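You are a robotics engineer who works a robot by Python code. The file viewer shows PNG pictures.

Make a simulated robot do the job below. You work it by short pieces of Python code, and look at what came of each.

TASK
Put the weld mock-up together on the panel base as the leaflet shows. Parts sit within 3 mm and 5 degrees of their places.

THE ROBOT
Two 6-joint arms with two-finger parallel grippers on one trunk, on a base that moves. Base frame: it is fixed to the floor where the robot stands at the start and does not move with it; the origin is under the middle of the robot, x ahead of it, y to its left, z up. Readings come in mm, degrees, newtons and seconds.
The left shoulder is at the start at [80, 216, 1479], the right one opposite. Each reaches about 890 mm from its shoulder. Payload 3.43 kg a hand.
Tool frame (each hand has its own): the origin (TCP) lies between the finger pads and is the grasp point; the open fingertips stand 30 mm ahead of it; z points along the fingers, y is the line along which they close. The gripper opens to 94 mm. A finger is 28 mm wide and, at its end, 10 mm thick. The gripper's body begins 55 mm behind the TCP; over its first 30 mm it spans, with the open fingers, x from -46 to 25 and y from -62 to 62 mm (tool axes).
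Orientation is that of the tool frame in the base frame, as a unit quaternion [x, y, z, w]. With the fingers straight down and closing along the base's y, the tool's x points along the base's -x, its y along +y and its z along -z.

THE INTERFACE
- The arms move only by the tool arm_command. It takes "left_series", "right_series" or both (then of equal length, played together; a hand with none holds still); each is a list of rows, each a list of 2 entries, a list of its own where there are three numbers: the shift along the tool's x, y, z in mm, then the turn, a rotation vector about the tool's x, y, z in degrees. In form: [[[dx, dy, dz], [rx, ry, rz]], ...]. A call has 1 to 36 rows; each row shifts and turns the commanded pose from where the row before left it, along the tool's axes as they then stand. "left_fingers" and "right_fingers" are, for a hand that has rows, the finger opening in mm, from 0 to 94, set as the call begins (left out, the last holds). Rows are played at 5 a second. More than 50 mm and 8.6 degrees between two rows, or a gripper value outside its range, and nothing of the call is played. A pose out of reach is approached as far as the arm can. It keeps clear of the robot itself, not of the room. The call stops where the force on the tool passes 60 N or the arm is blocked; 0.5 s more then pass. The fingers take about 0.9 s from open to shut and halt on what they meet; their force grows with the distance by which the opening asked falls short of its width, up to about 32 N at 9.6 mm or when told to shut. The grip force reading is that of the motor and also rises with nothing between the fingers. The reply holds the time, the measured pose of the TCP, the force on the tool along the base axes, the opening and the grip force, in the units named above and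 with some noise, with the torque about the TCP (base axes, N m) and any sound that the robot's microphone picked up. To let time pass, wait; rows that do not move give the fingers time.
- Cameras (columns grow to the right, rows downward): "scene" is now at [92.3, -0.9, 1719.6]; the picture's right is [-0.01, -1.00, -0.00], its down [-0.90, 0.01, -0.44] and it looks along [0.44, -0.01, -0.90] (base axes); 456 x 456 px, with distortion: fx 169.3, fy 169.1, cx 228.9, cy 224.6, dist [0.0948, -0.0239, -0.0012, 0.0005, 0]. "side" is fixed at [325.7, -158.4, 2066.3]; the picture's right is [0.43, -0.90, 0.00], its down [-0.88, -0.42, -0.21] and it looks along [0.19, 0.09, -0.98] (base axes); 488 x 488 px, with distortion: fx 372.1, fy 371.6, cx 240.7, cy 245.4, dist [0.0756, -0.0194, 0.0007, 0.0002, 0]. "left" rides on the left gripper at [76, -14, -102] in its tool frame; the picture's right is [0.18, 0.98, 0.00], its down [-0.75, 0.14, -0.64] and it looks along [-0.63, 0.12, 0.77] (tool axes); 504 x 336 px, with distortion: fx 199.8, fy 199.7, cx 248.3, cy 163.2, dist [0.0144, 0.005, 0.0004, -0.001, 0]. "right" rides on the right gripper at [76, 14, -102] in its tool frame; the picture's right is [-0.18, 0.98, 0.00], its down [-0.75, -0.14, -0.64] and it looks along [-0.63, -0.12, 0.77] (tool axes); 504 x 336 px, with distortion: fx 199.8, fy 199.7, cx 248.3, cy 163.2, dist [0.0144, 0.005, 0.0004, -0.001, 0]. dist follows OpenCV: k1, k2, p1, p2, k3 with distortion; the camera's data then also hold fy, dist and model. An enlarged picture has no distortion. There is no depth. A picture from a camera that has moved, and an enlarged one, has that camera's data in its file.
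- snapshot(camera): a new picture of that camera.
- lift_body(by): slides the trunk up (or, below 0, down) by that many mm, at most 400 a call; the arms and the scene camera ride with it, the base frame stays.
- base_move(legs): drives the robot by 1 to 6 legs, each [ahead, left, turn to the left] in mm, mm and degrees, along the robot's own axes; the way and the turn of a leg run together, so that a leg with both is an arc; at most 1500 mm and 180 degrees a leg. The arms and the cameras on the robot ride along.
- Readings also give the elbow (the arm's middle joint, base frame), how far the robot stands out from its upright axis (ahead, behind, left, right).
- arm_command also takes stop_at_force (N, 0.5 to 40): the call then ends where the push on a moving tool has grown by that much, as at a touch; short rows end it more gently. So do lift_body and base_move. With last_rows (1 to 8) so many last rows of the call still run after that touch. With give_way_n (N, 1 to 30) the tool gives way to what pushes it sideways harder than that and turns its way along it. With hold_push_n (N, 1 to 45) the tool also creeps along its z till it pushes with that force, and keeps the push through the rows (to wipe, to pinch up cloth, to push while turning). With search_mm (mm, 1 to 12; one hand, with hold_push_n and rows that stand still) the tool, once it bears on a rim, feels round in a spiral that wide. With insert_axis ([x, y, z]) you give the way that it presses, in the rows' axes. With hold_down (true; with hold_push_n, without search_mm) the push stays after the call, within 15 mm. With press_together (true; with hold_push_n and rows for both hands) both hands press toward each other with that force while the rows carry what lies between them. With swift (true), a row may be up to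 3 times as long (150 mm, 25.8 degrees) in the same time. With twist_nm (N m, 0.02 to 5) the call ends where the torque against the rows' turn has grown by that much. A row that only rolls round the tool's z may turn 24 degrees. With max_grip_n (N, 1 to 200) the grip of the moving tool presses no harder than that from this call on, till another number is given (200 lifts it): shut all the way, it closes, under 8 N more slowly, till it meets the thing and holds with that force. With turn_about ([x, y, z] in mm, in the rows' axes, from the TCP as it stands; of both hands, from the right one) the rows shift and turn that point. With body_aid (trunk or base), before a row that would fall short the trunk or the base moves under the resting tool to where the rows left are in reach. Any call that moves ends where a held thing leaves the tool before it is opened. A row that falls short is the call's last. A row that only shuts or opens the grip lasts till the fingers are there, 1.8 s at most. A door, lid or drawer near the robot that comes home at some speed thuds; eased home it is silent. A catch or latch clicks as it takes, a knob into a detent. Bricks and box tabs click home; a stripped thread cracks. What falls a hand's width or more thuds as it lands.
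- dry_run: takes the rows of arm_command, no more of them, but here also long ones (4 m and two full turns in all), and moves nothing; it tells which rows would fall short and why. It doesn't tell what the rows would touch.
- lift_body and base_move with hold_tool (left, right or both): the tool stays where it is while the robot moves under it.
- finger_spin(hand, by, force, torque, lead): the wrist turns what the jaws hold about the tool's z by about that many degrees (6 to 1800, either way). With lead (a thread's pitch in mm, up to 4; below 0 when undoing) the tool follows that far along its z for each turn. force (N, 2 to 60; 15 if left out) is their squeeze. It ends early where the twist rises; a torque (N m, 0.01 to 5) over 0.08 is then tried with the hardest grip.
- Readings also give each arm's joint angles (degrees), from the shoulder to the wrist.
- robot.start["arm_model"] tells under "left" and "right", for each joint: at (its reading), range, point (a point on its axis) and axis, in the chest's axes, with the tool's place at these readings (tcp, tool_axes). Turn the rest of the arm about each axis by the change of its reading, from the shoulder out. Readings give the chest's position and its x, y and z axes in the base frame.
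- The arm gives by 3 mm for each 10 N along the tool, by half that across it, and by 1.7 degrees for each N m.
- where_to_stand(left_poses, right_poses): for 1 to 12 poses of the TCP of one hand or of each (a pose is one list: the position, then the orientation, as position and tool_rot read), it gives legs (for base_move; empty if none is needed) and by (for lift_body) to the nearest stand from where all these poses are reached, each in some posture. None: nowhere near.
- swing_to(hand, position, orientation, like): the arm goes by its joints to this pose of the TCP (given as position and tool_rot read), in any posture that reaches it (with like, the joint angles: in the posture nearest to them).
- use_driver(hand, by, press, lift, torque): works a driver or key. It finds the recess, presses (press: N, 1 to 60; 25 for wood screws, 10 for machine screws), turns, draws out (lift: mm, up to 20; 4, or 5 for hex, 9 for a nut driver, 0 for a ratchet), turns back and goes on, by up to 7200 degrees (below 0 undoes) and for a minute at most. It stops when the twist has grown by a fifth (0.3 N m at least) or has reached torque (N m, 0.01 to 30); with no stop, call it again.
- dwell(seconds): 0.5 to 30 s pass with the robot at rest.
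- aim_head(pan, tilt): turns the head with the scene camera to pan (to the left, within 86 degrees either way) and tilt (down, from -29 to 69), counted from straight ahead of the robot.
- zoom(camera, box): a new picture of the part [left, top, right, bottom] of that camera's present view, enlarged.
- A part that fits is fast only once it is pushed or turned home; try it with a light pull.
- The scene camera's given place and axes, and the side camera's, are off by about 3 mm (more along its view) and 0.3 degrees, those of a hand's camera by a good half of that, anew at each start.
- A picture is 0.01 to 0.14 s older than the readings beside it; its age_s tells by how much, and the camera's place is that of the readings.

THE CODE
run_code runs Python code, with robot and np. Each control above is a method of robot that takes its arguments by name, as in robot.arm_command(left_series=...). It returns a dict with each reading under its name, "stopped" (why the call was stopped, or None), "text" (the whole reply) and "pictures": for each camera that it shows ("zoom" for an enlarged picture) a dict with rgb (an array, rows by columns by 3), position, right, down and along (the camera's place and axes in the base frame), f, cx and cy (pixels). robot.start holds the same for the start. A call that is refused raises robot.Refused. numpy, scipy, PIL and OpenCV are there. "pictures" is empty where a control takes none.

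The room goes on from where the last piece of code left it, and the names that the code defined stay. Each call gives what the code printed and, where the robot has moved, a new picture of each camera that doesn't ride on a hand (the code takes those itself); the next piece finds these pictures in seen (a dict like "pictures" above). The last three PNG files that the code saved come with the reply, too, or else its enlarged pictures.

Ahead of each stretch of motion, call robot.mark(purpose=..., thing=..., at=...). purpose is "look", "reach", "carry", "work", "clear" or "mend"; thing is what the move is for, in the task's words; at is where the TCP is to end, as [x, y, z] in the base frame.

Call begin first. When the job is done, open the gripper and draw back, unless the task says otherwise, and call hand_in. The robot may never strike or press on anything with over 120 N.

Request:
begin()

```text
The code runs in /workdir/runs/start0.
time: 0.0
left_position: [611.1, 35.6, 1075.7]
left_tool_rot: [0.0, 1.0, 0.001, 0.001]
left_wrist_force: [0.3, -0.1, 0.5]
left_torque: [-0.05, 0.0, 0.0]
left_opening: 93.7
left_gripper_force: 0.2
left_joint angles: [-18.7, 37.0, 0.0, 72.2, 0.0, -109.2, 18.7]
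left_elbow: [315.1, 137.6, 1209.7]
right_position: [399.1, -431.3, 1017.6]
right_tool_rot: [0.0, 1.0, 0.001, 0.0]
right_wrist_force: [0.5, 0.6, 0.5]
right_torque: [-0.03, -0.01, 0.0]
right_opening: 93.9
right_gripper_force: 0.1
right_joint angles: [34.0, 7.0, 0.0, 107.8, 0.0, -114.8, -34.1]
right_elbow: [146.9, -259.3, 1122.4]
trunk travel left (down, up): [-810.0, 30.0]
robot x, y, heading: [0.8, 2.0, -0.2]
stands out: [659.0, 332.0, 304.0, 493.0]
chest position: [1.6, -0.7, 1478.6]
chest axes: [[1.0, 0.0, -0.0002], [0.0, 1.0, 0.0001], [0.0002, -0.0001, 1.0]]
head pan, tilt: [-0.7, 64.0]
at 0 s; pictures: scene, side
```

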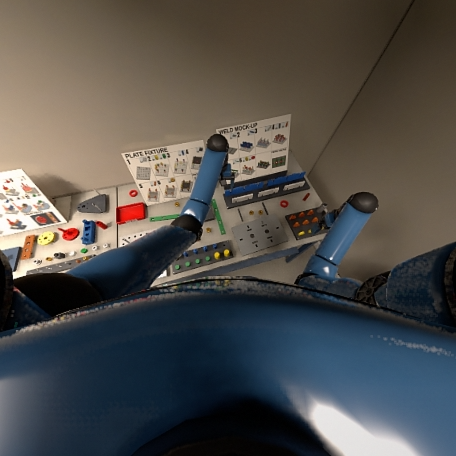

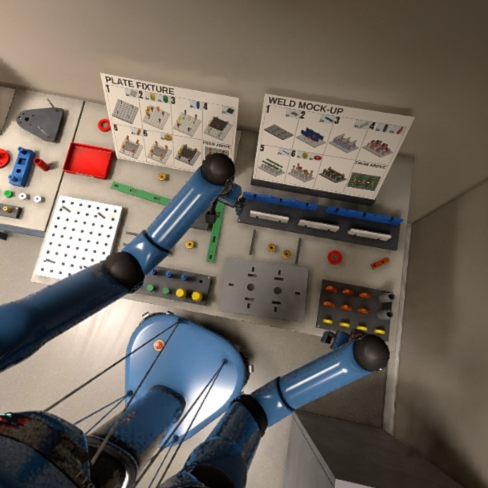

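```python
import numpy as np, cv2
from PIL import Image
print(robot.start.keys())
for k,v in robot.start['pictures'].items(): print(k, {a:b for a,b in v.items() if a!='rgb'})
r=robot.zoom(camera='side', box=[250,85,420,205])
print(r['text'])
z=r['pictures']['zoom']; print({a:b for a,b in z.items() if a!='rgb'}, z['rgb'].shape)
```

```text
dict_keys(['stopped', 'text', 'time', 'left_position', 'left_tool_rot', 'left_wrist_force', 'left_torque', 'left_opening', 'left_gripper_force', 'left_joint angles', 'left_elbow', 'right_position', 'right_tool_rot', 'right_wrist_force', 'right_torque', 'right_opening', 'right_gripper_force', 'right_joint angles', 'right_elbow', 'trunk travel left (down, up)', 'robot x, y, heading', 'stands out', 'chest position', 'chest axes', 'head pan, tilt', 'pictures', 'arm_model'])
scene {'position': array([ 9.2300e+01, -9.0000e-01,  1.7196e+03]), 'right': array([-1.160e-02, -9.999e-01, -1.000e-04]), 'down': array([-0.899 ,  0.0105, -0.4379]), 'along': array([ 0.4379, -0.005 , -0.899 ]), 'f': 169.3, 'cx': 228.9, 'cy': 224.6, 'fy': 169.1, 'dist': array([ 0.0948, -0.0239, -0.0012,  0.0005,  0.    ]), 'model': 'radial', 'age_s': 0.031}
right {'position': array([ 323.1, -418.3, 1121.5]), 'right': array([ 1.840e-01,  9.829e-01, -7.000e-04]), 'down': array([ 0.7532, -0.1405,  0.6427]), 'along': array([ 0.6316, -0.1188, -0.7662]), 'f': 199.8, 'cx': 248.3, 'cy': 163.2, 'fy': 199.7, 'dist': array([ 0.0144,  0.005 ,  0.0004, -0.001 ,  0.    ]), 'model': 'radial', 'age_s': 0.046}
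left {'position': array([ 533.1,   21.5, 1177.7]), 'right': array([-1.843e-01,  9.829e-01,  6.000e-04]), 'down': array([0.7539, 0.141 , 0.6417]), 'along': array([ 0.6306,  0.1187, -0.767 ]), 'f': 199.8, 'cx': 248.3, 'cy': 163.2, 'fy': 199.7, 'dist': array([ 0.0144,  0.005 ,  0.0004, -0.001 ,  0.    ]), 'model': 'radial', 'age_s': 0.037}
side {'position': array([ 325.7, -158.4, 2066.3]), 'right': array([ 0.4341, -0.9009,  0.    ]), 'down': array([-0.8801, -0.4241, -0.2135]), 'along': array([ 0.1924,  0.0927, -0.9769]), 'f': 372.1, 'cx': 240.7, 'cy': 245.4, 'fy': 371.6, 'dist': array([ 0.0756, -0.0194,  0.0007,  0.0002,  0.    ]), 'model': 'radial', 'age_s': 0.058}
2.92 times; it has an f, cx and cy of its own
{'position': array([ 325.7, -158.4, 2066.3]), 'right': array([ 0.4341, -0.9009,  0.    ]), 'down': array([-0.8801, -0.4241, -0.2135]), 'along': array([ 0.1924,  0.0927, -0.9769]), 'f': 1086.4, 'cx': -26.8, 'cy': 533.8, 'age_s': 0.058} (488, 488, 3)
at 0 s; pictures: 002_zoom.png
```

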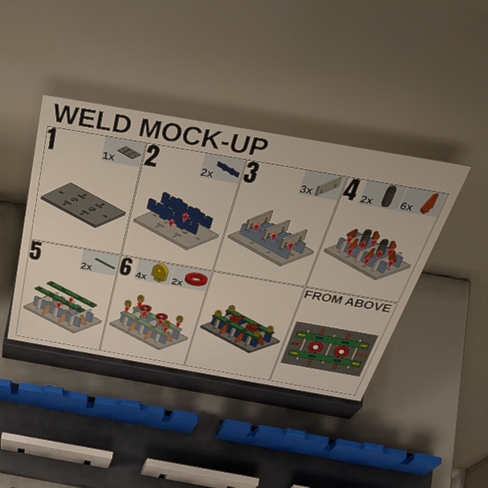

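```python
def zm(cam, box, name=None):
    r=robot.zoom(camera=cam, box=box)
    z=r['pictures']['zoom']
    if name: Image.fromarray(z['rgb']).resize((976,976),Image.LANCZOS).save(name)
    return z
zm('side',[258,104,338,184],'a.png'); zm('side',[325,110,405,190],'b.png'); zm('side',[252,135,332,215],'c.png')
```

```text
at 0 s; pictures: a.png, b.png, c.png
```

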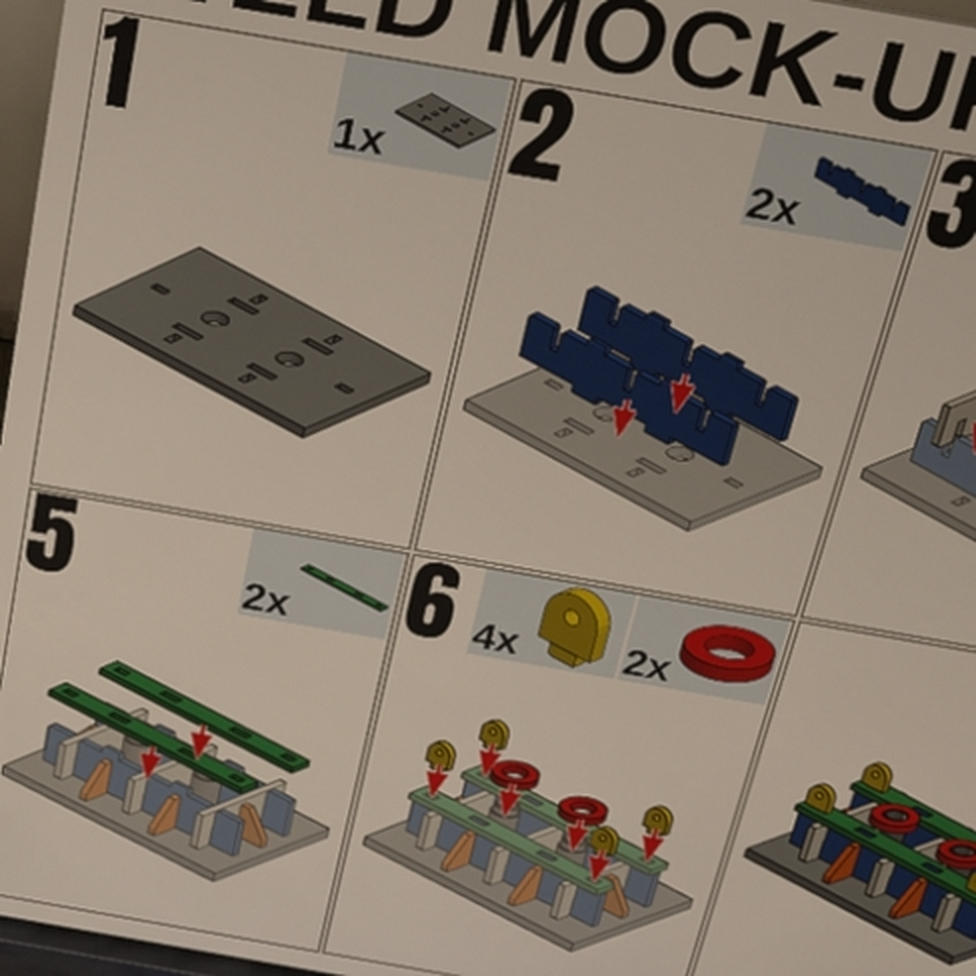

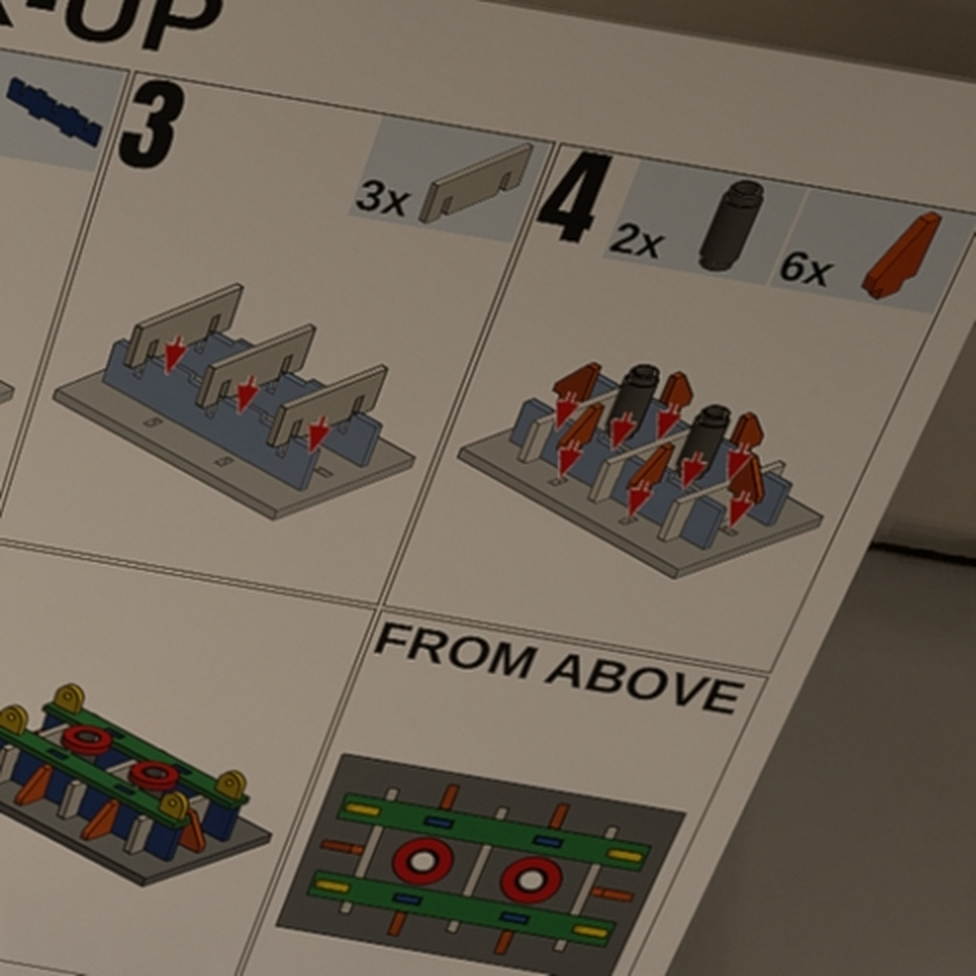

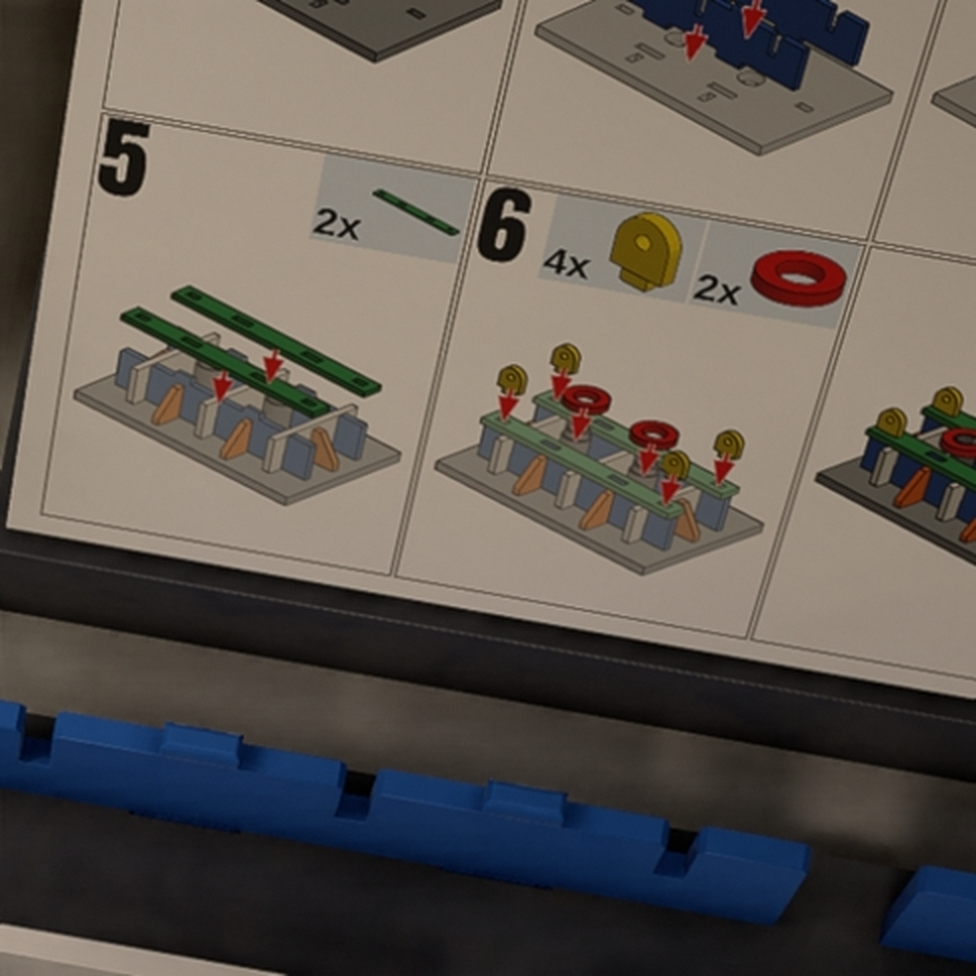

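```python
zm('side',[210,175,410,375],'a.png'); zm('side',[215,235,315,335],'b.png'); zm('side',[310,245,410,345],'c.png')
```

```text
at 0 s; pictures: a.png, b.png, c.png
```

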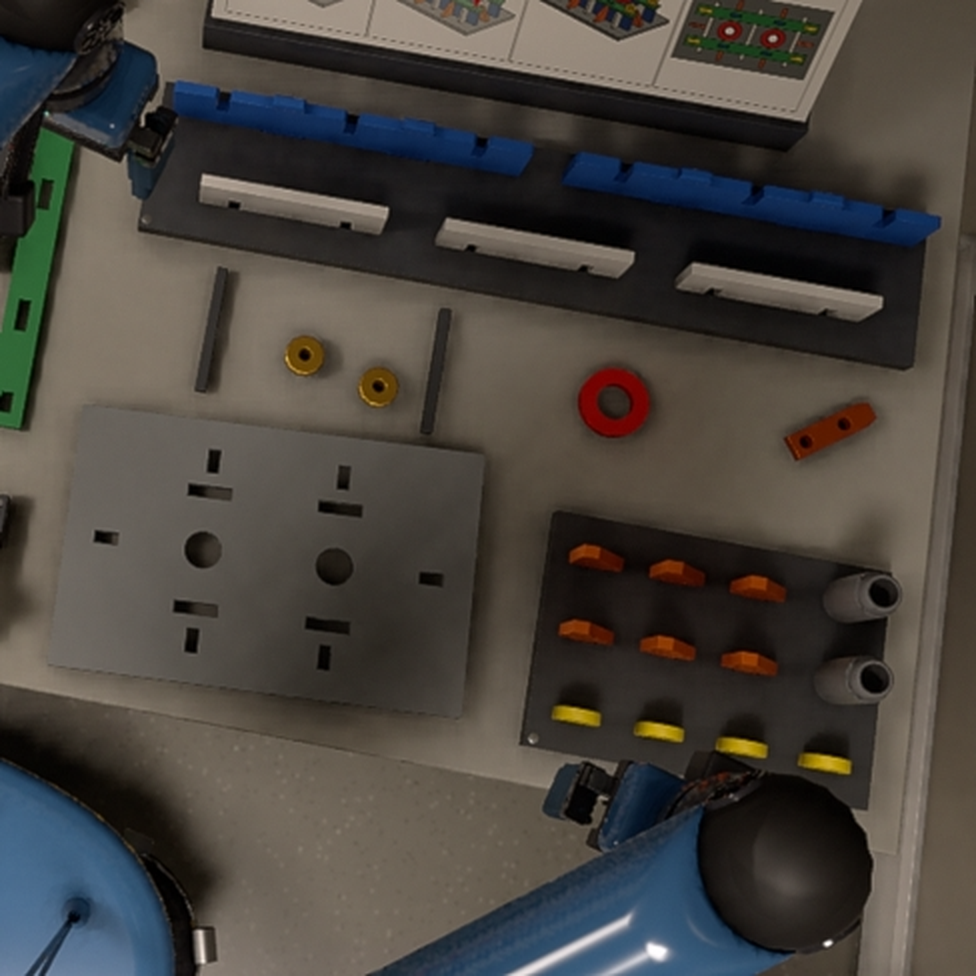

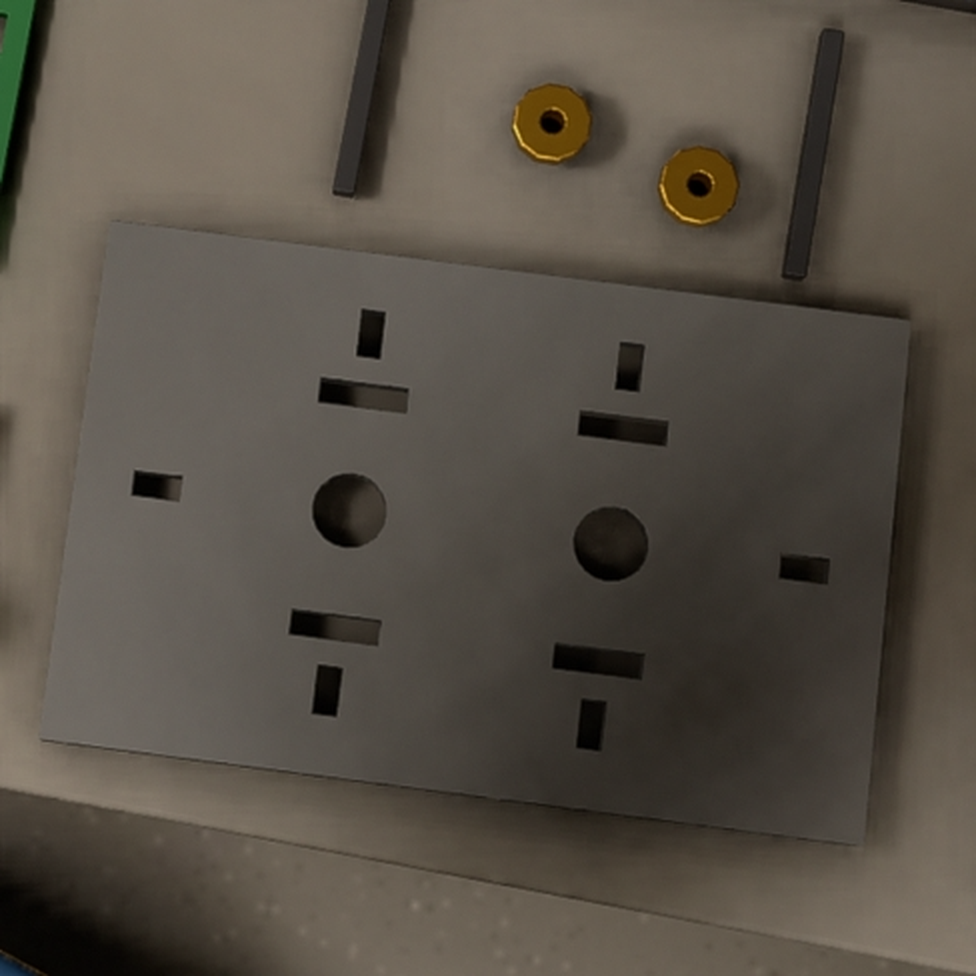

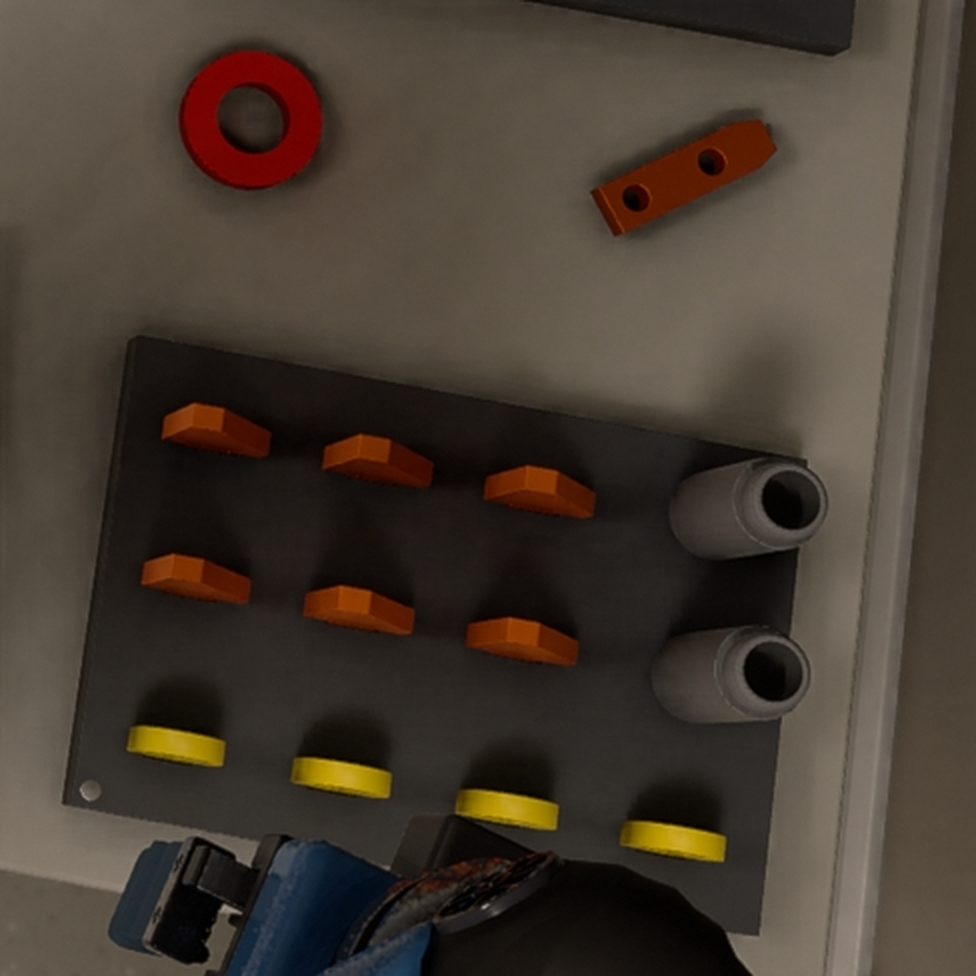

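```python
zm('side',[90,140,270,320],'a.png'); zm('side',[232,165,322,255],'b.png'); zm('side',[318,175,408,265],'c.png')
```

```text
at 0 s; pictures: a.png, b.png, c.png
```

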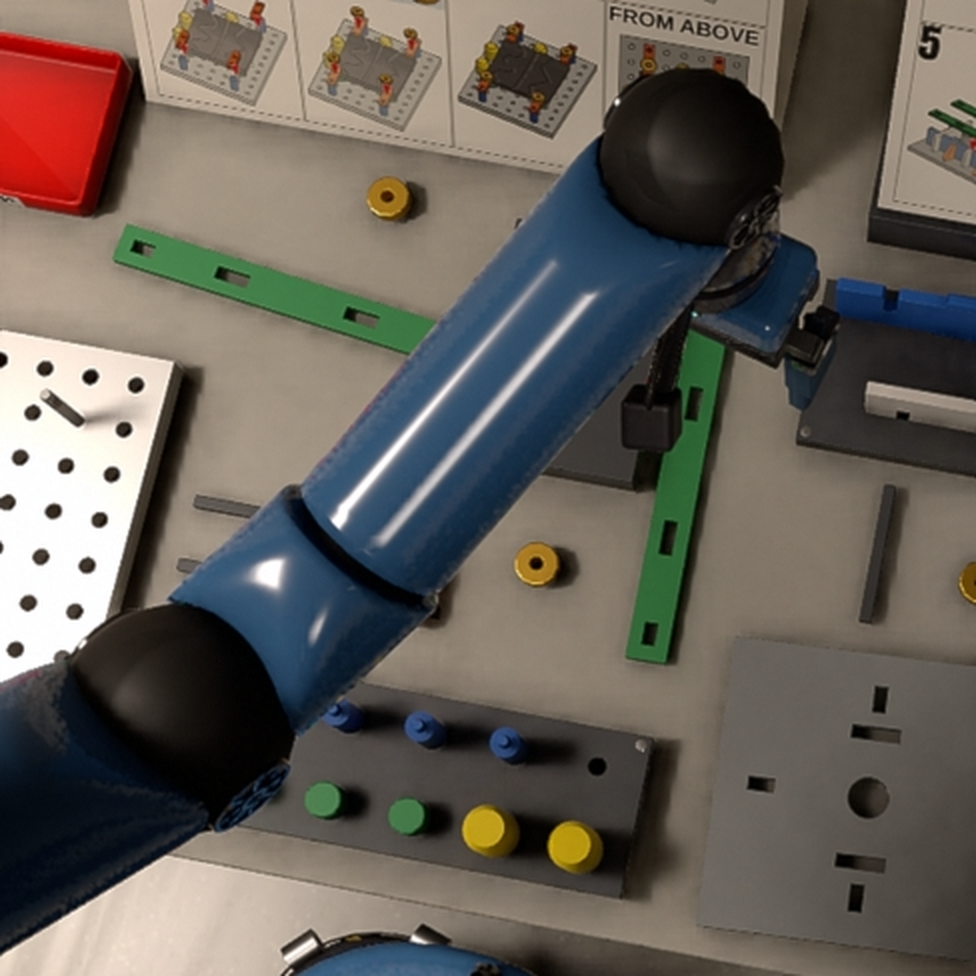

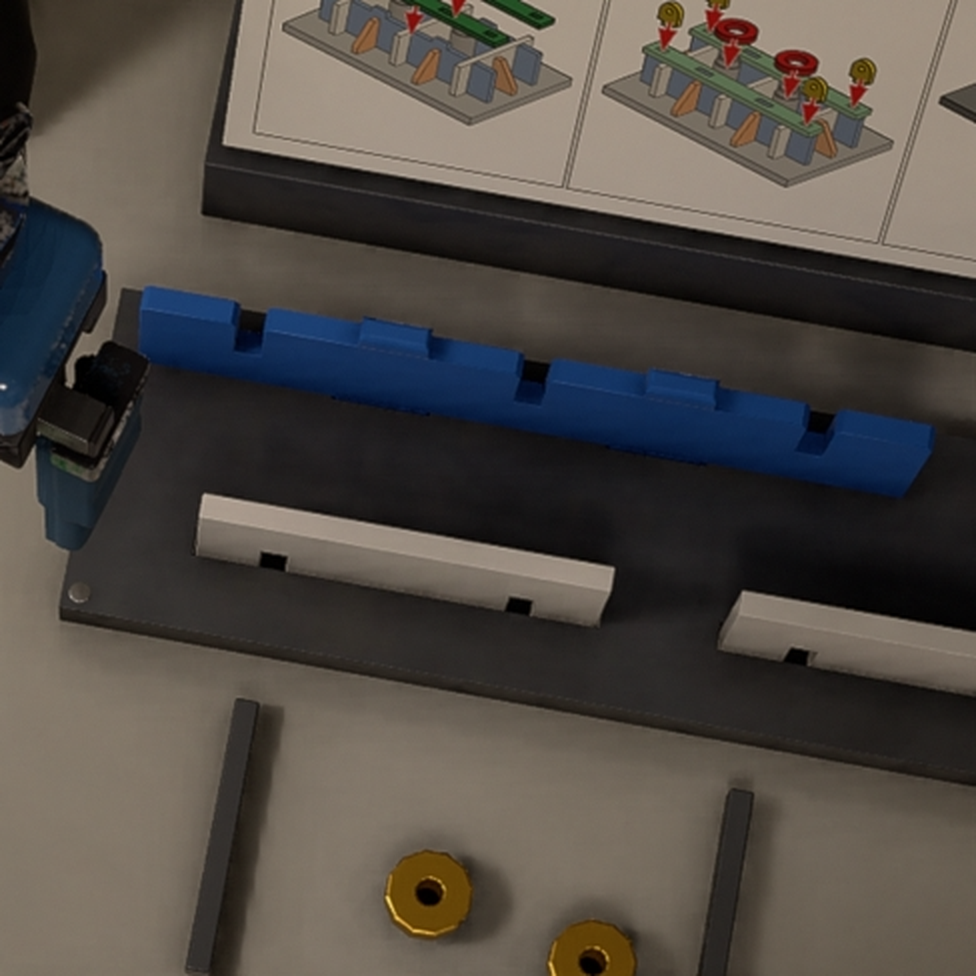

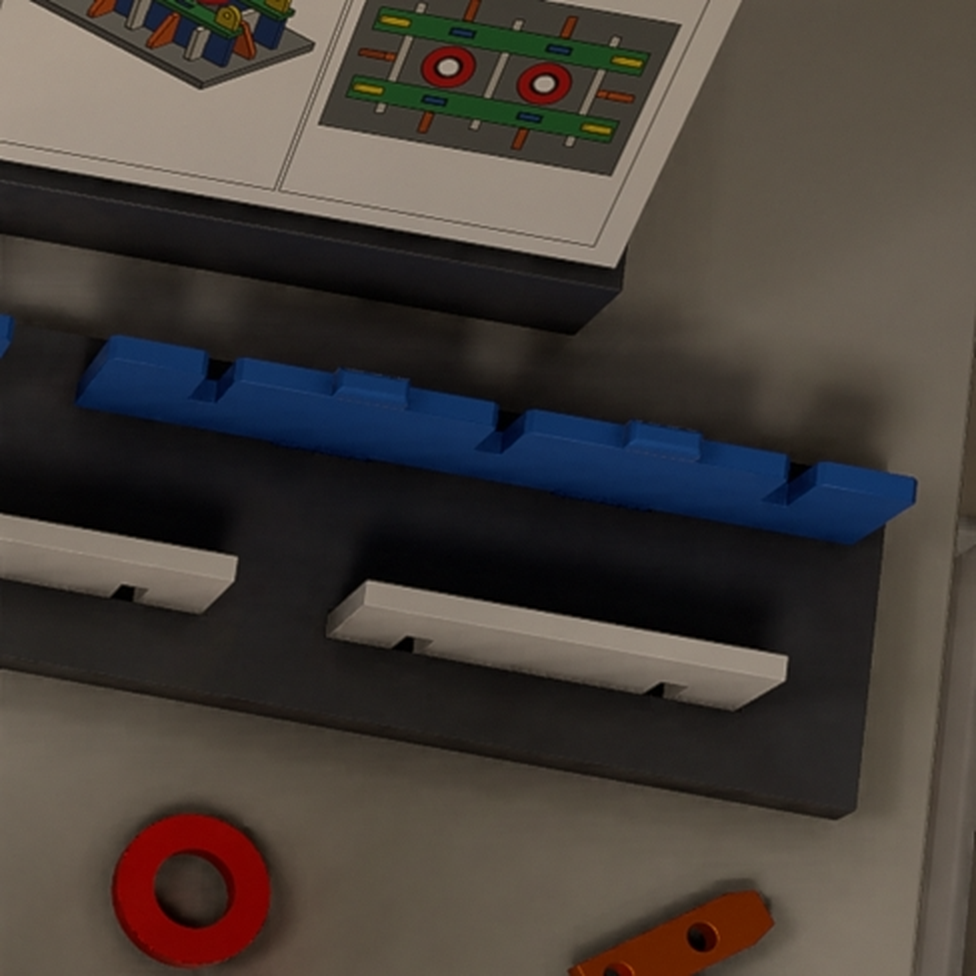

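```python
def snap(cam,name=None,s=2):
    z=robot.snapshot(camera=cam)['pictures'][cam]
    if name:
        im=Image.fromarray(z['rgb']); im.resize((im.width*s,im.height*s),Image.LANCZOS).save(name)
    return z
L0=snap('left','a.png'); R0=snap('right','b.png'); S0=zm('scene',[100,100,340,340],'c.png')
import json
print(robot.start['arm_model'])
```

```text
{'left': {'at': [-18.7, 37.01, 0.0, 72.2, -0.01, -109.21, 18.68], 'range': [[-107.0, 107.0], [-66.0, 124.0], [0.0, 0.0], [2.0, 147.0], [-164.0, 164.0], [-115.0, 115.0], [-172.0, 172.0]], 'point': [[79.6, 215.8, 102.1], [79.6, 215.8, 0.2], [141.7, 194.8, -86.6], [314.4, 136.3, -266.9], [416.8, 101.7, -268.3], [609.9, 36.3, -197.2], [610.0, 36.3, -267.2]], 'axis': [[-0.0002, 0.0001, 1.0], [-0.3206, -0.9472, 0.0], [0.0, 0.0, 0.0], [-0.3206, -0.9472, 0.0], [-0.8944, 0.3027, -0.3293], [-0.3205, -0.9472, -0.0001], [-0.0003, 0.0, 1.0]], 'slides': [False, False, False, False, False, False, False], 'tcp': [610.0, 36.3, -402.2], 'tool_axes': [[-1.0, 0.0003, -0.0003], [0.0003, 1.0, 0.0], [0.0003, 0.0, -1.0]]}, 'right': {'at': [34.01, 6.99, 0.0, 107.81, -0.05, -114.77, -34.07], 'range': [[-107.0, 107.0], [-66.0, 124.0], [0.0, 0.0], [2.0, 147.0], [-164.0, 164.0], [-115.0, 115.0], [-172.0, 172.0]], 'point': [[79.6, -215.5, 102.1], [79.6, -215.5, 0.2], [90.6, -222.9, -107.7], [146.7, -260.7, -355.0], [236.1, -321.0, -345.9], [398.5, -430.7, -255.3], [398.6, -430.7, -325.3]], 'axis': [[0.0002, -0.0001, -1.0], [-0.5593, -0.829, -0.0001], [0.0, 0.0, 0.0], [-0.5593, -0.829, -0.0001], [0.7524, -0.5077, 0.4196], [-0.5596, -0.8288, 0.0007], [0.0002, -0.0009, -1.0]], 'slides': [False, False, False, False, False, False, False], 'tcp': [398.6, -430.8, -460.3], 'tool_axes': [[-1.0, -0.0007, -0.0002], [-0.0007, 1.0, -0.0009], [0.0002, -0.0009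, -1.0]]}}
at 0 s; pictures: a.png, b.png, c.png
```

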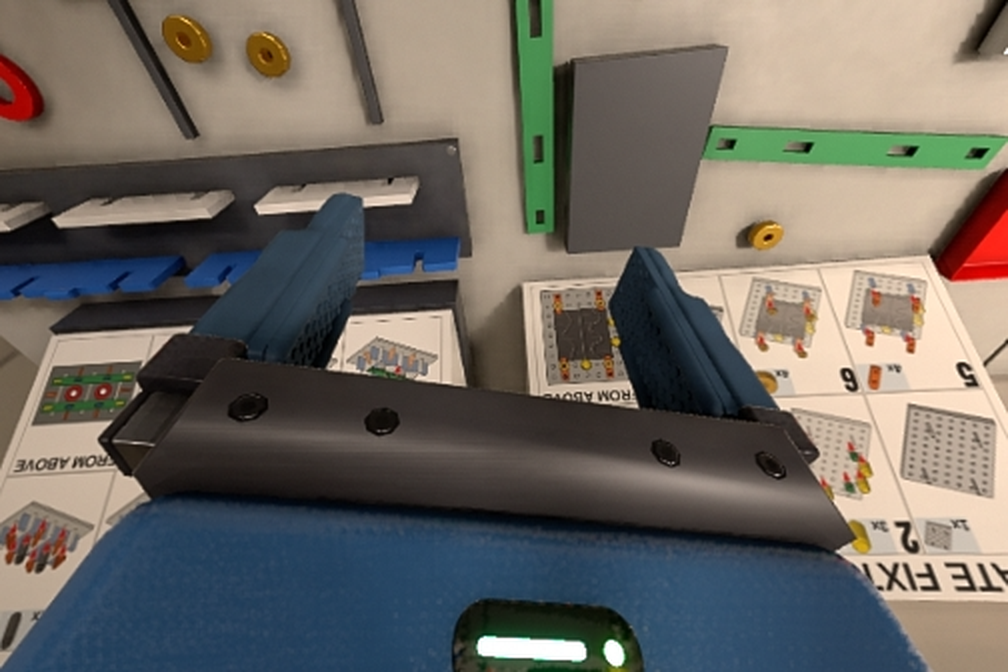

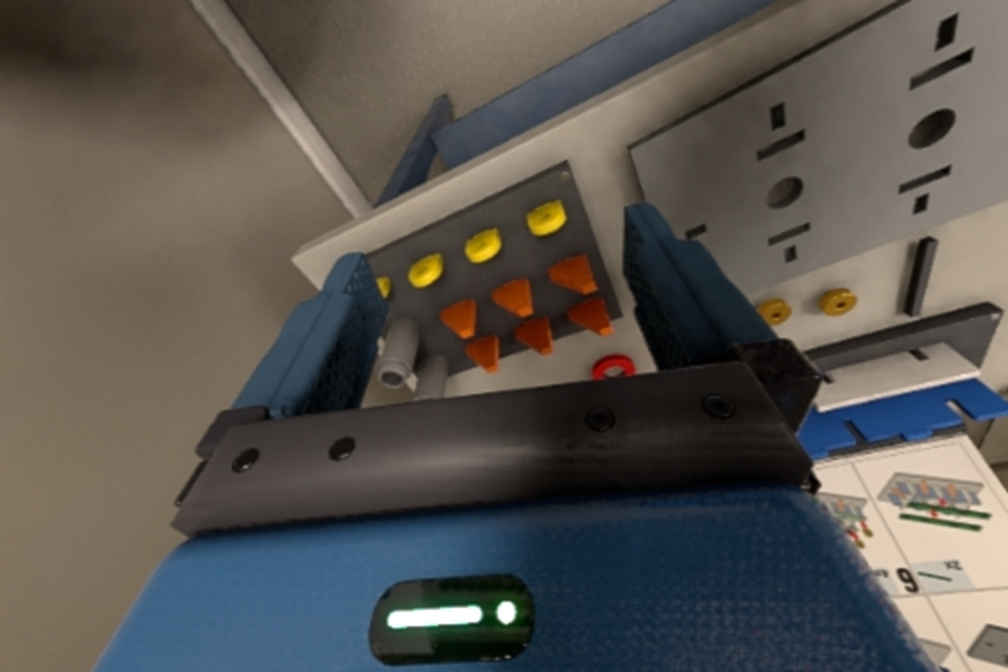

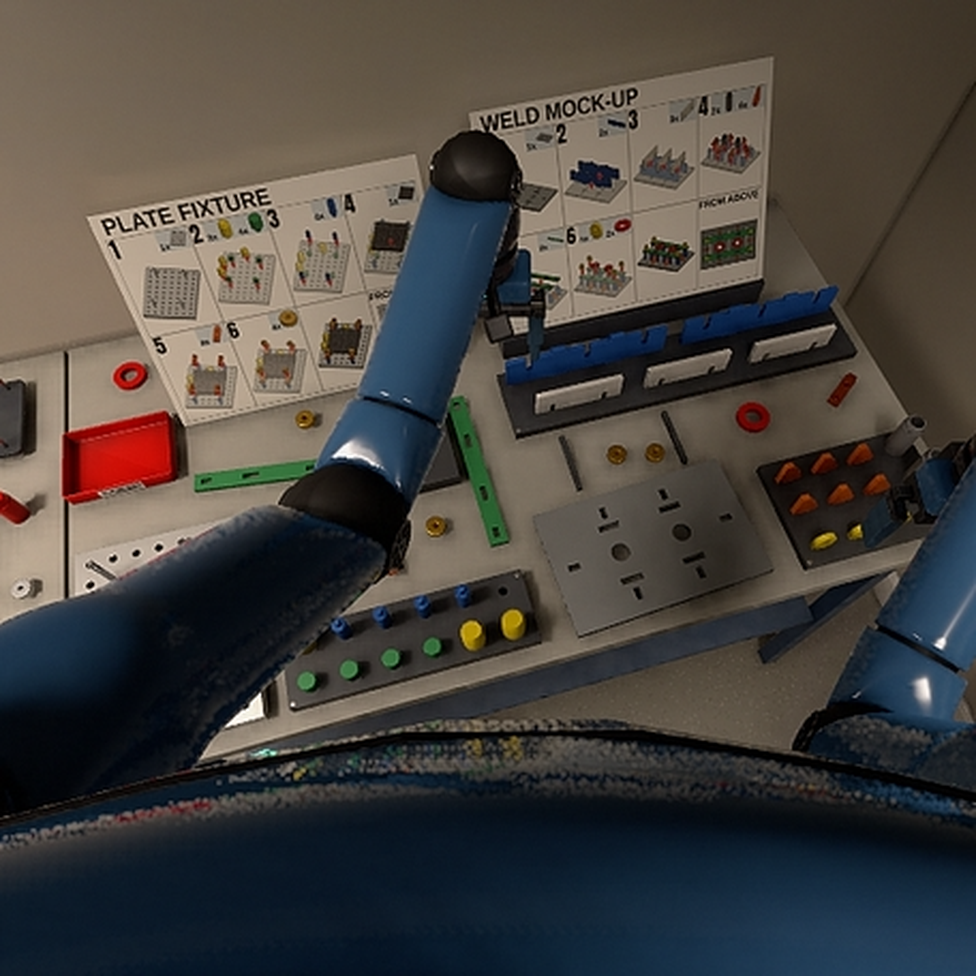

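```python
from scipy.spatial.transform import Rotation as Rot
from PIL import ImageDraw
def camR(c): 
    R=np.array([c['right'],c['down'],c['along']],float)
    u,_,vt=np.linalg.svd(R); return u@vt
def K(c): return np.array([[c['f'],0,c['cx']],[0,c.get('fy',c['f']),c['cy']],[0,0,1.]])
def Dc(c): return np.array(c['dist'],float) if 'dist' in c else np.zeros(5)
def proj(c,P):
    P=np.asarray(P,float); sh=P.shape[:-1]
    q=(P.reshape(-1,3)-c['position'])@camR(c).T
    x=q[:,0]/q[:,2]; y=q[:,1]/q[:,2]
    k1,k2,p1,p2,k3=Dc(c); r2=x*x+y*y
    d=1+k1*r2+k2*r2*r2+k3*r2**3
    xd=x*d+2*p1*x*y+p2*(r2+2*x*x); yd=y*d+p1*(r2+2*y*y)+2*p2*x*y
    out=np.stack([c['f']*xd+c['cx'],c.get('fy',c['f'])*yd+c['cy']],-1)
    out[q[:,2]<=1]=-1e4
    return out.reshape(sh+(2,))
def ray(c,uv):
    p=cv2.undistortPointsIter(np.array([[uv]],float),K(c),Dc(c),None,None,(3,50,1e-9))[0,0]
    d=camR(c).T@np.array([p[0],p[1],1.]); return d/np.linalg.norm(d)
def onz(c,uv,z):
    d=ray(c,uv); return c['position']+d*(z-c['position'][2])/d[2]
def tri(obs):
    A=np.zeros((3,3)); b=np.zeros(3)
    for c,uv in obs:
        d=ray(c,uv); M=np.eye(3)-np.outer(d,d); A+=M; b+=M@c['position']
    P=np.linalg.solve(A,b)
    return P,[round(float(np.linalg.norm(np.cross(P-c['position'],ray(c,uv)))),1) for c,uv in obs]
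def h(u,v): return ((u+.5)/2-.5,(v+.5)/2-.5)
def show(z,name,s=2):
    im=Image.fromarray(z['rgb']); im.resize((im.width*s,im.height*s),Image.LANCZOS).save(name)
def zm(cam, box, name=None):
    z=robot.zoom(camera=cam, box=[int(round(b)) for b in box])['pictures']['zoom']
    if name: show(z,name)
    return z
np.set_printoptions(precision=2,suppress=True,linewidth=160)
Zs=zm('side',[215,235,315,335]); Zc=zm('scene',[222,200,298,276],'a.png'); Zr=zm('right',[300,0,504,136],'b.png')
print(Zc['rgb'].shape,Zr['rgb'].shape)
Zq=zm('side',[20,80,140,200],'c.png')
```

```text
(456, 456, 3) (332, 504, 3)
at 0 s; pictures: a.png, b.png, c.png
```

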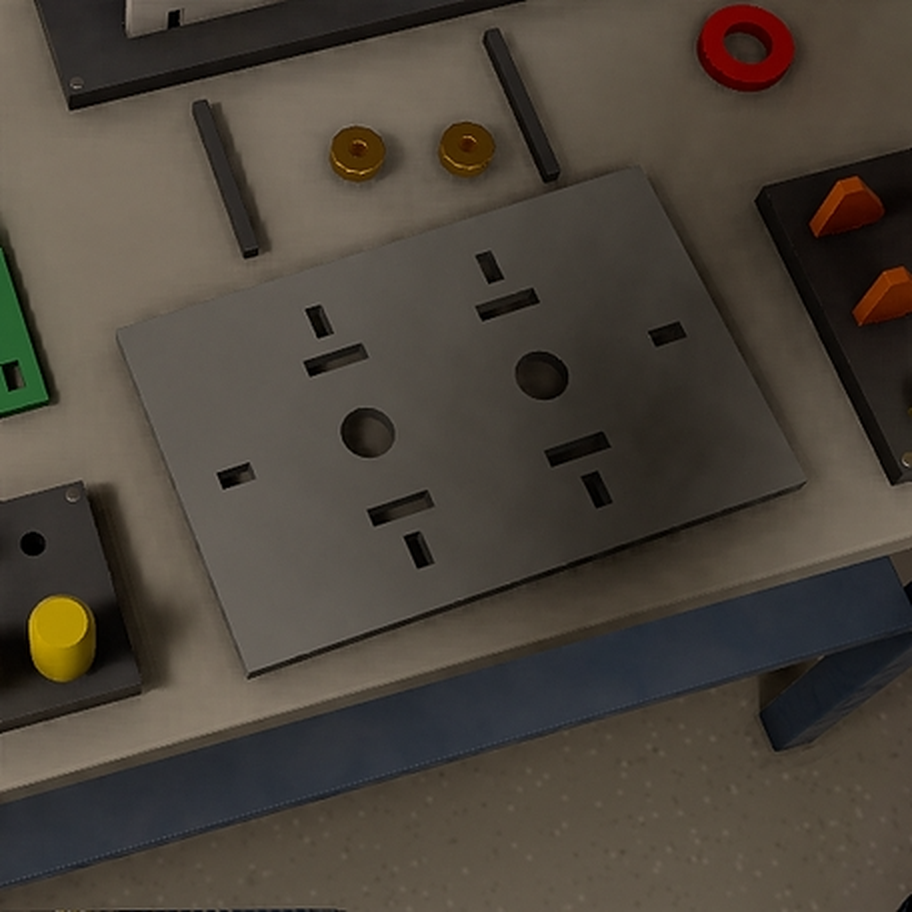

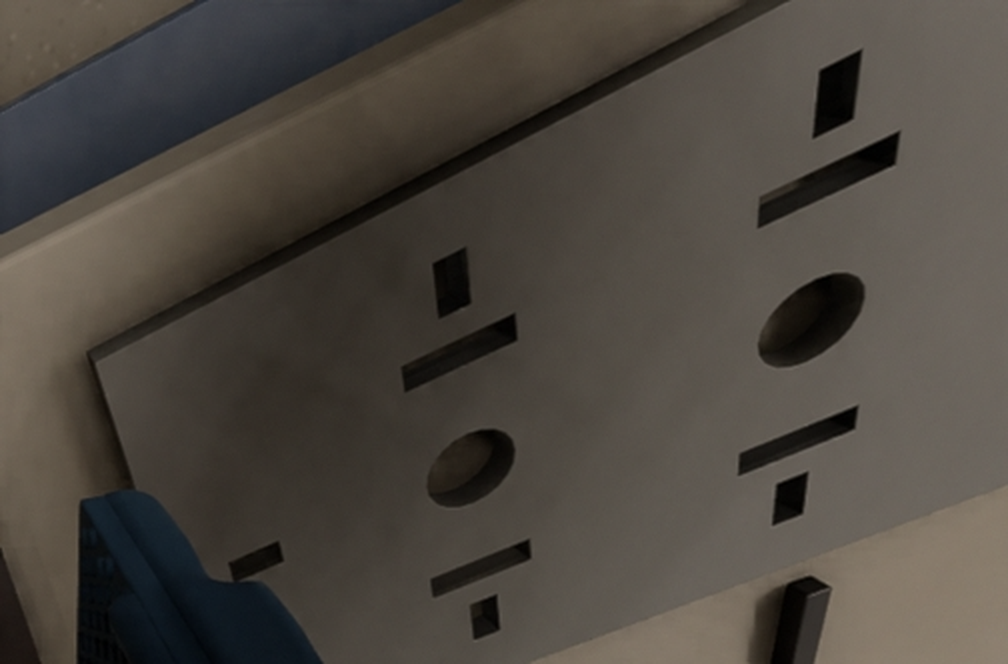

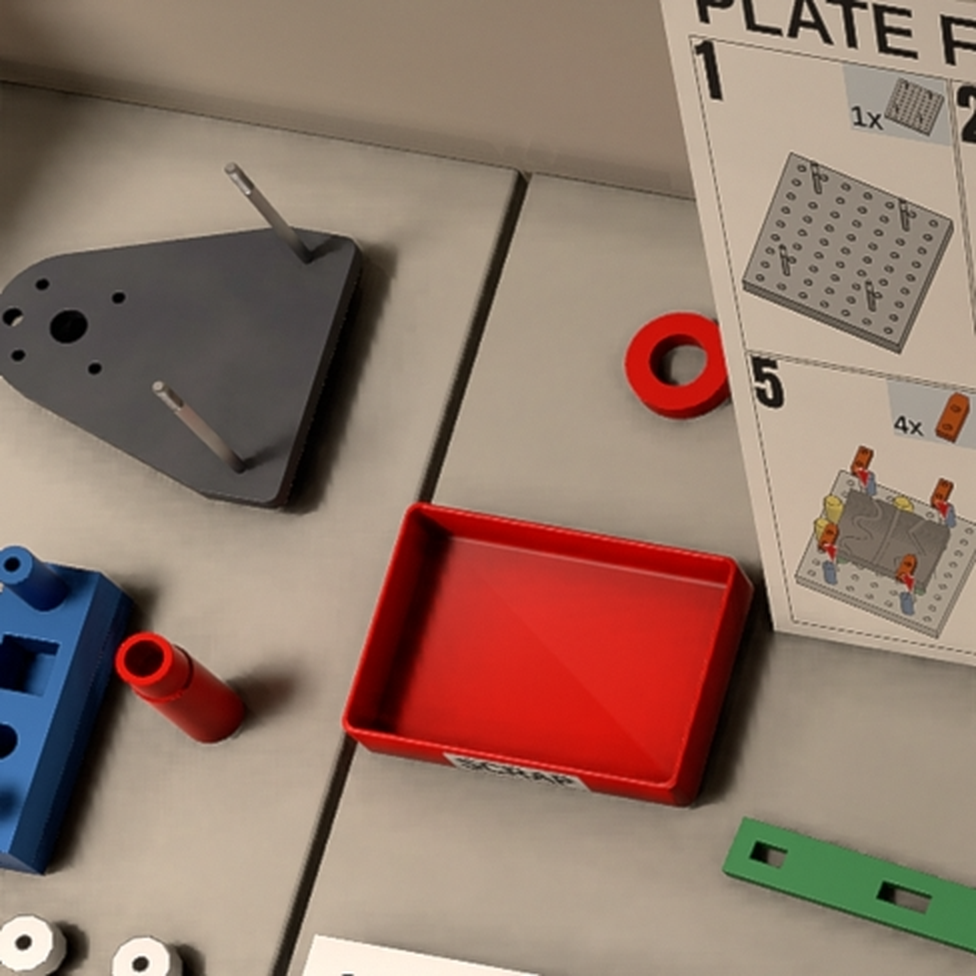

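```python
feat={
'holeL':[(Zs,h(349,510)),(Zc,h(367.5,432.5)),(Zr,h(811,320))],
'holeR':[(Zs,h(611,543)),(Zc,h(542,375)),(Zr,h(471,468))],
'cNR':[(Zs,h(863,845)),(Zc,h(806,481)),(Zr,h(96,361))],
'cNL':[(Zs,h(41,739)),(Zc,h(248,673))],
'cFL':[(Zs,h(107,220)),(Zc,h(117,330))],
'cFR':[(Zs,h(910,320)),(Zc,h(639,165))],
}
for k,o in feat.items():
    print(k,tri(o))
    if len(o)==3:
        print('   side+right',tri([o[0],o[2]]),' scene+right',tri([o[1],o[2]]),' side+scene',tri(o[:2]))
```

```text
holeL (array([ 456.99, -135.34,  815.94]), [3.4, 3.5, 2.3])
   side+right (array([ 457.61, -131.61,  810.2 ]), [0.6, 0.6])  scene+right (array([ 455.78, -138.07,  818.08]), [2.0, 2.0])  side+scene (array([ 454.94, -134.42,  828.73]), [2.6, 2.6])
holeR (array([ 485.32, -221.19,  817.16]), [3.7, 3.8, 2.6])
   side+right (array([ 486.75, -217.74,  809.75]), [0.4, 0.4])  scene+right (array([ 483.54, -223.7 ,  819.93]), [2.3, 2.3])  side+scene (array([ 483.01, -219.29,  830.25]), [2.7, 2.7])
cNR (array([ 429.28, -339.26,  819.38]), [3.8, 3.1, 2.3])
   side+right (array([ 431.39, -337.28,  807.23]), [0.3, 0.3])  scene+right (array([ 427.4 , -340.98,  822.95]), [1.6, 1.6])  side+scene (array([ 428.04, -336.29,  830.05]), [2.7, 2.7])
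cNL (array([341.09, -73.61, 824.36]), [2.1, 2.1])
cFL (array([508.9 , -16.88, 830.28]), [3.1, 3.1])
cFR (array([ 596.82, -280.08,  830.93]), [2.9, 2.9])
at 0 s; pictures: none, as the robot has not moved
```

```python
for i in range(3):
    r=robot.snapshot(camera='left'); c=r['pictures']['left']; print(r.keys(), c['position'],c['along']*100, c['age_s'])
for hand in ['left','right']:
    s=robot.start; R=Rot.from_quat(s[hand+'_tool_rot']).as_matrix(); c=s['pictures'][hand]
    print(hand,s[hand+'_position'],s[hand+'_tool_rot'],R.T@(c['position']-np.array(s[hand+'_position'])), camR(c)@R)
print(r['text'])
print([m for m in dir(robot) if not m.startswith('_')])
```

```text
dict_keys(['stopped', 'text', 'taken', 'pictures']) [ 533.1   21.5 1177.7] [ 63.06  11.87 -76.7 ] 0.037
dict_keys(['stopped', 'text', 'taken', 'pictures']) [ 533.1   21.5 1177.7] [ 63.06  11.87 -76.7 ] 0.037
dict_keys(['stopped', 'text', 'taken', 'pictures']) [ 533.1   21.5 1177.7] [ 63.06  11.87 -76.7 ] 0.037
left [611.1, 35.6, 1075.7] [0.0, 1.0, 0.001, 0.001] [  77.8   -13.9  -102.18] [[ 0.18  0.98  0.  ]
 [-0.76  0.14 -0.64]
 [-0.63  0.12  0.77]]
right [399.1, -431.3, 1017.6] [0.0, 1.0, 0.001, 0.0] [  76.     13.21 -103.87] [[-0.18  0.98  0.  ]
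 [-0.75 -0.14 -0.64]
 [-0.63 -0.12  0.77]]
taken
['Refused', 'start']
at 0 s; pictures: none, as the robot has not moved
```

```python
ZL1=zm('left',[0,0,252,168],'a.png'); ZL2=zm('left',[252,0,504,168],'b.png'); ZR2=zm('right',[170,70,350,190],'c.png')
print(ZL1['rgb'].shape,ZR2['rgb'].shape)
```

```text
(332, 504, 3) (332, 504, 3)
at 0 s; pictures: a.png, b.png, c.png
```

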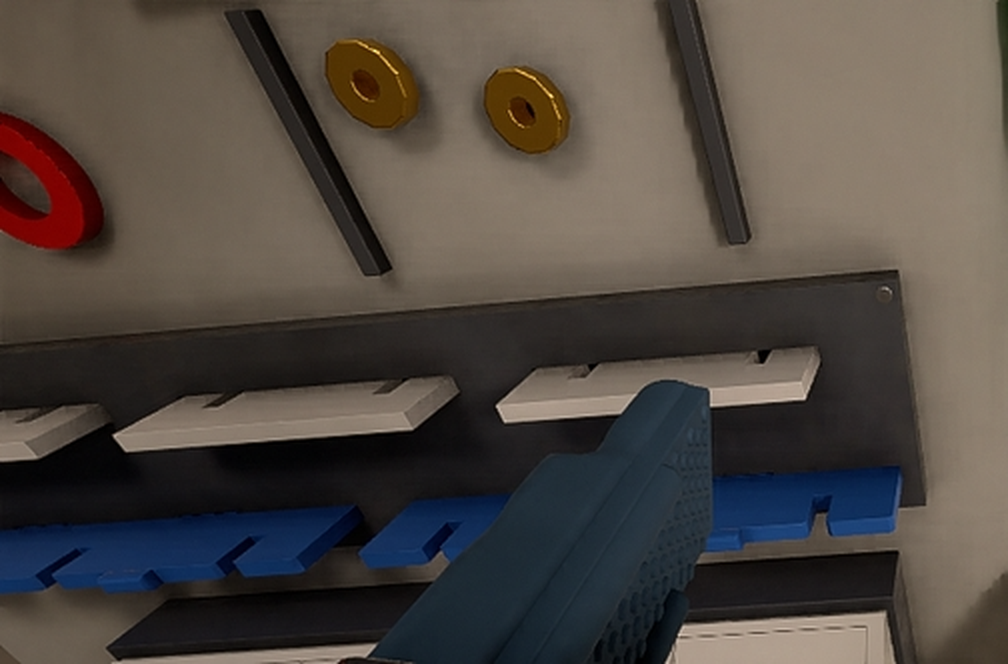

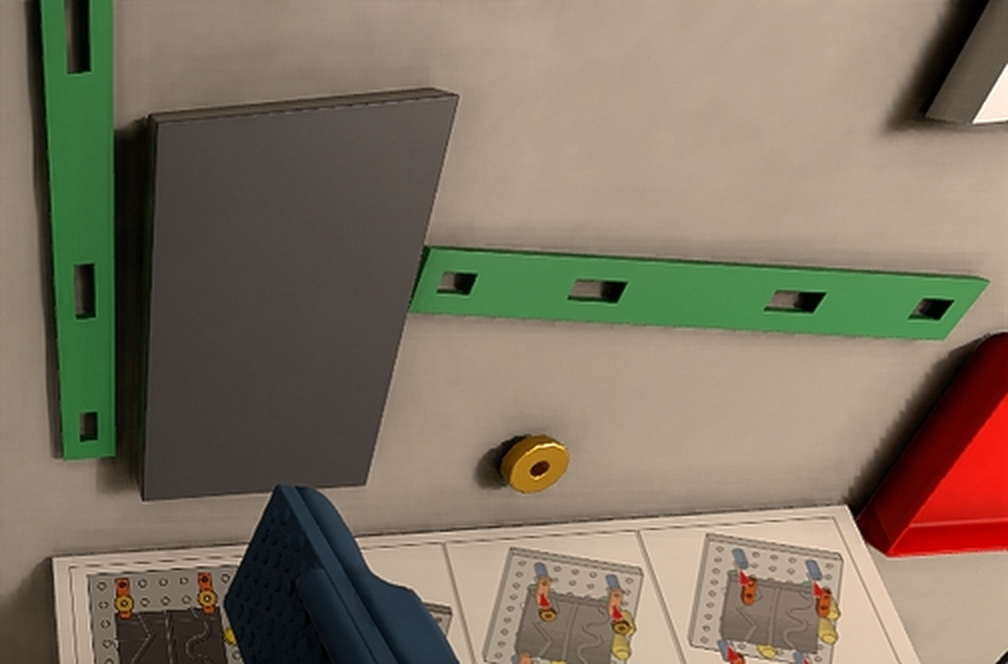

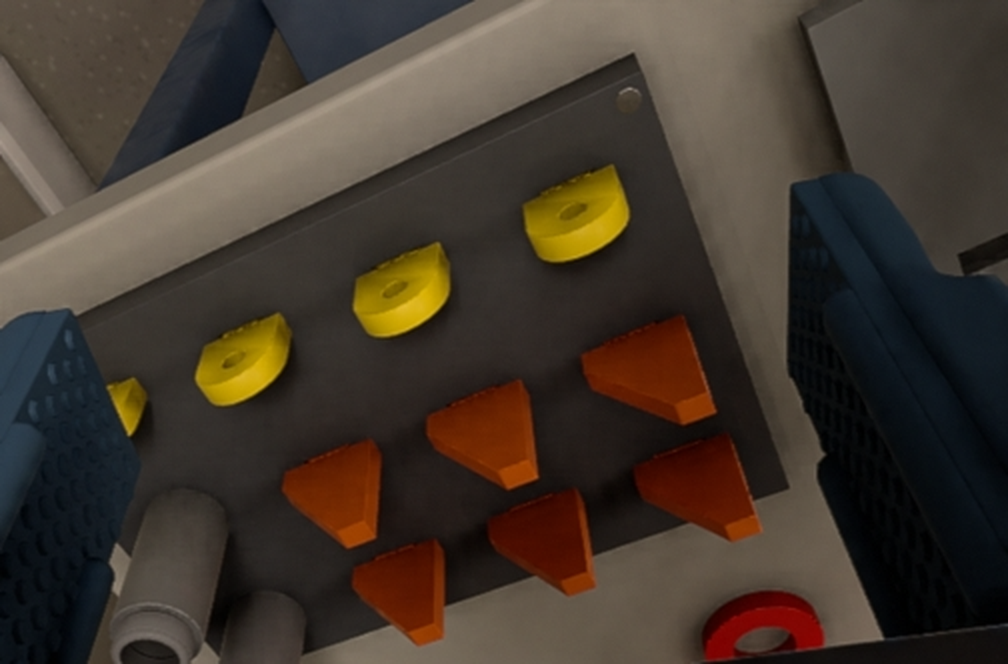

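```python
ZC1=zm('scene',[205,155,281,231],'a.png'); ZC2=zm('scene',[255,160,331,236],'b.png'); ZC3=zm('scene',[270,180,346,256],'c.png')
```

```text
at 0 s; pictures: a.png, b.png, c.png
```

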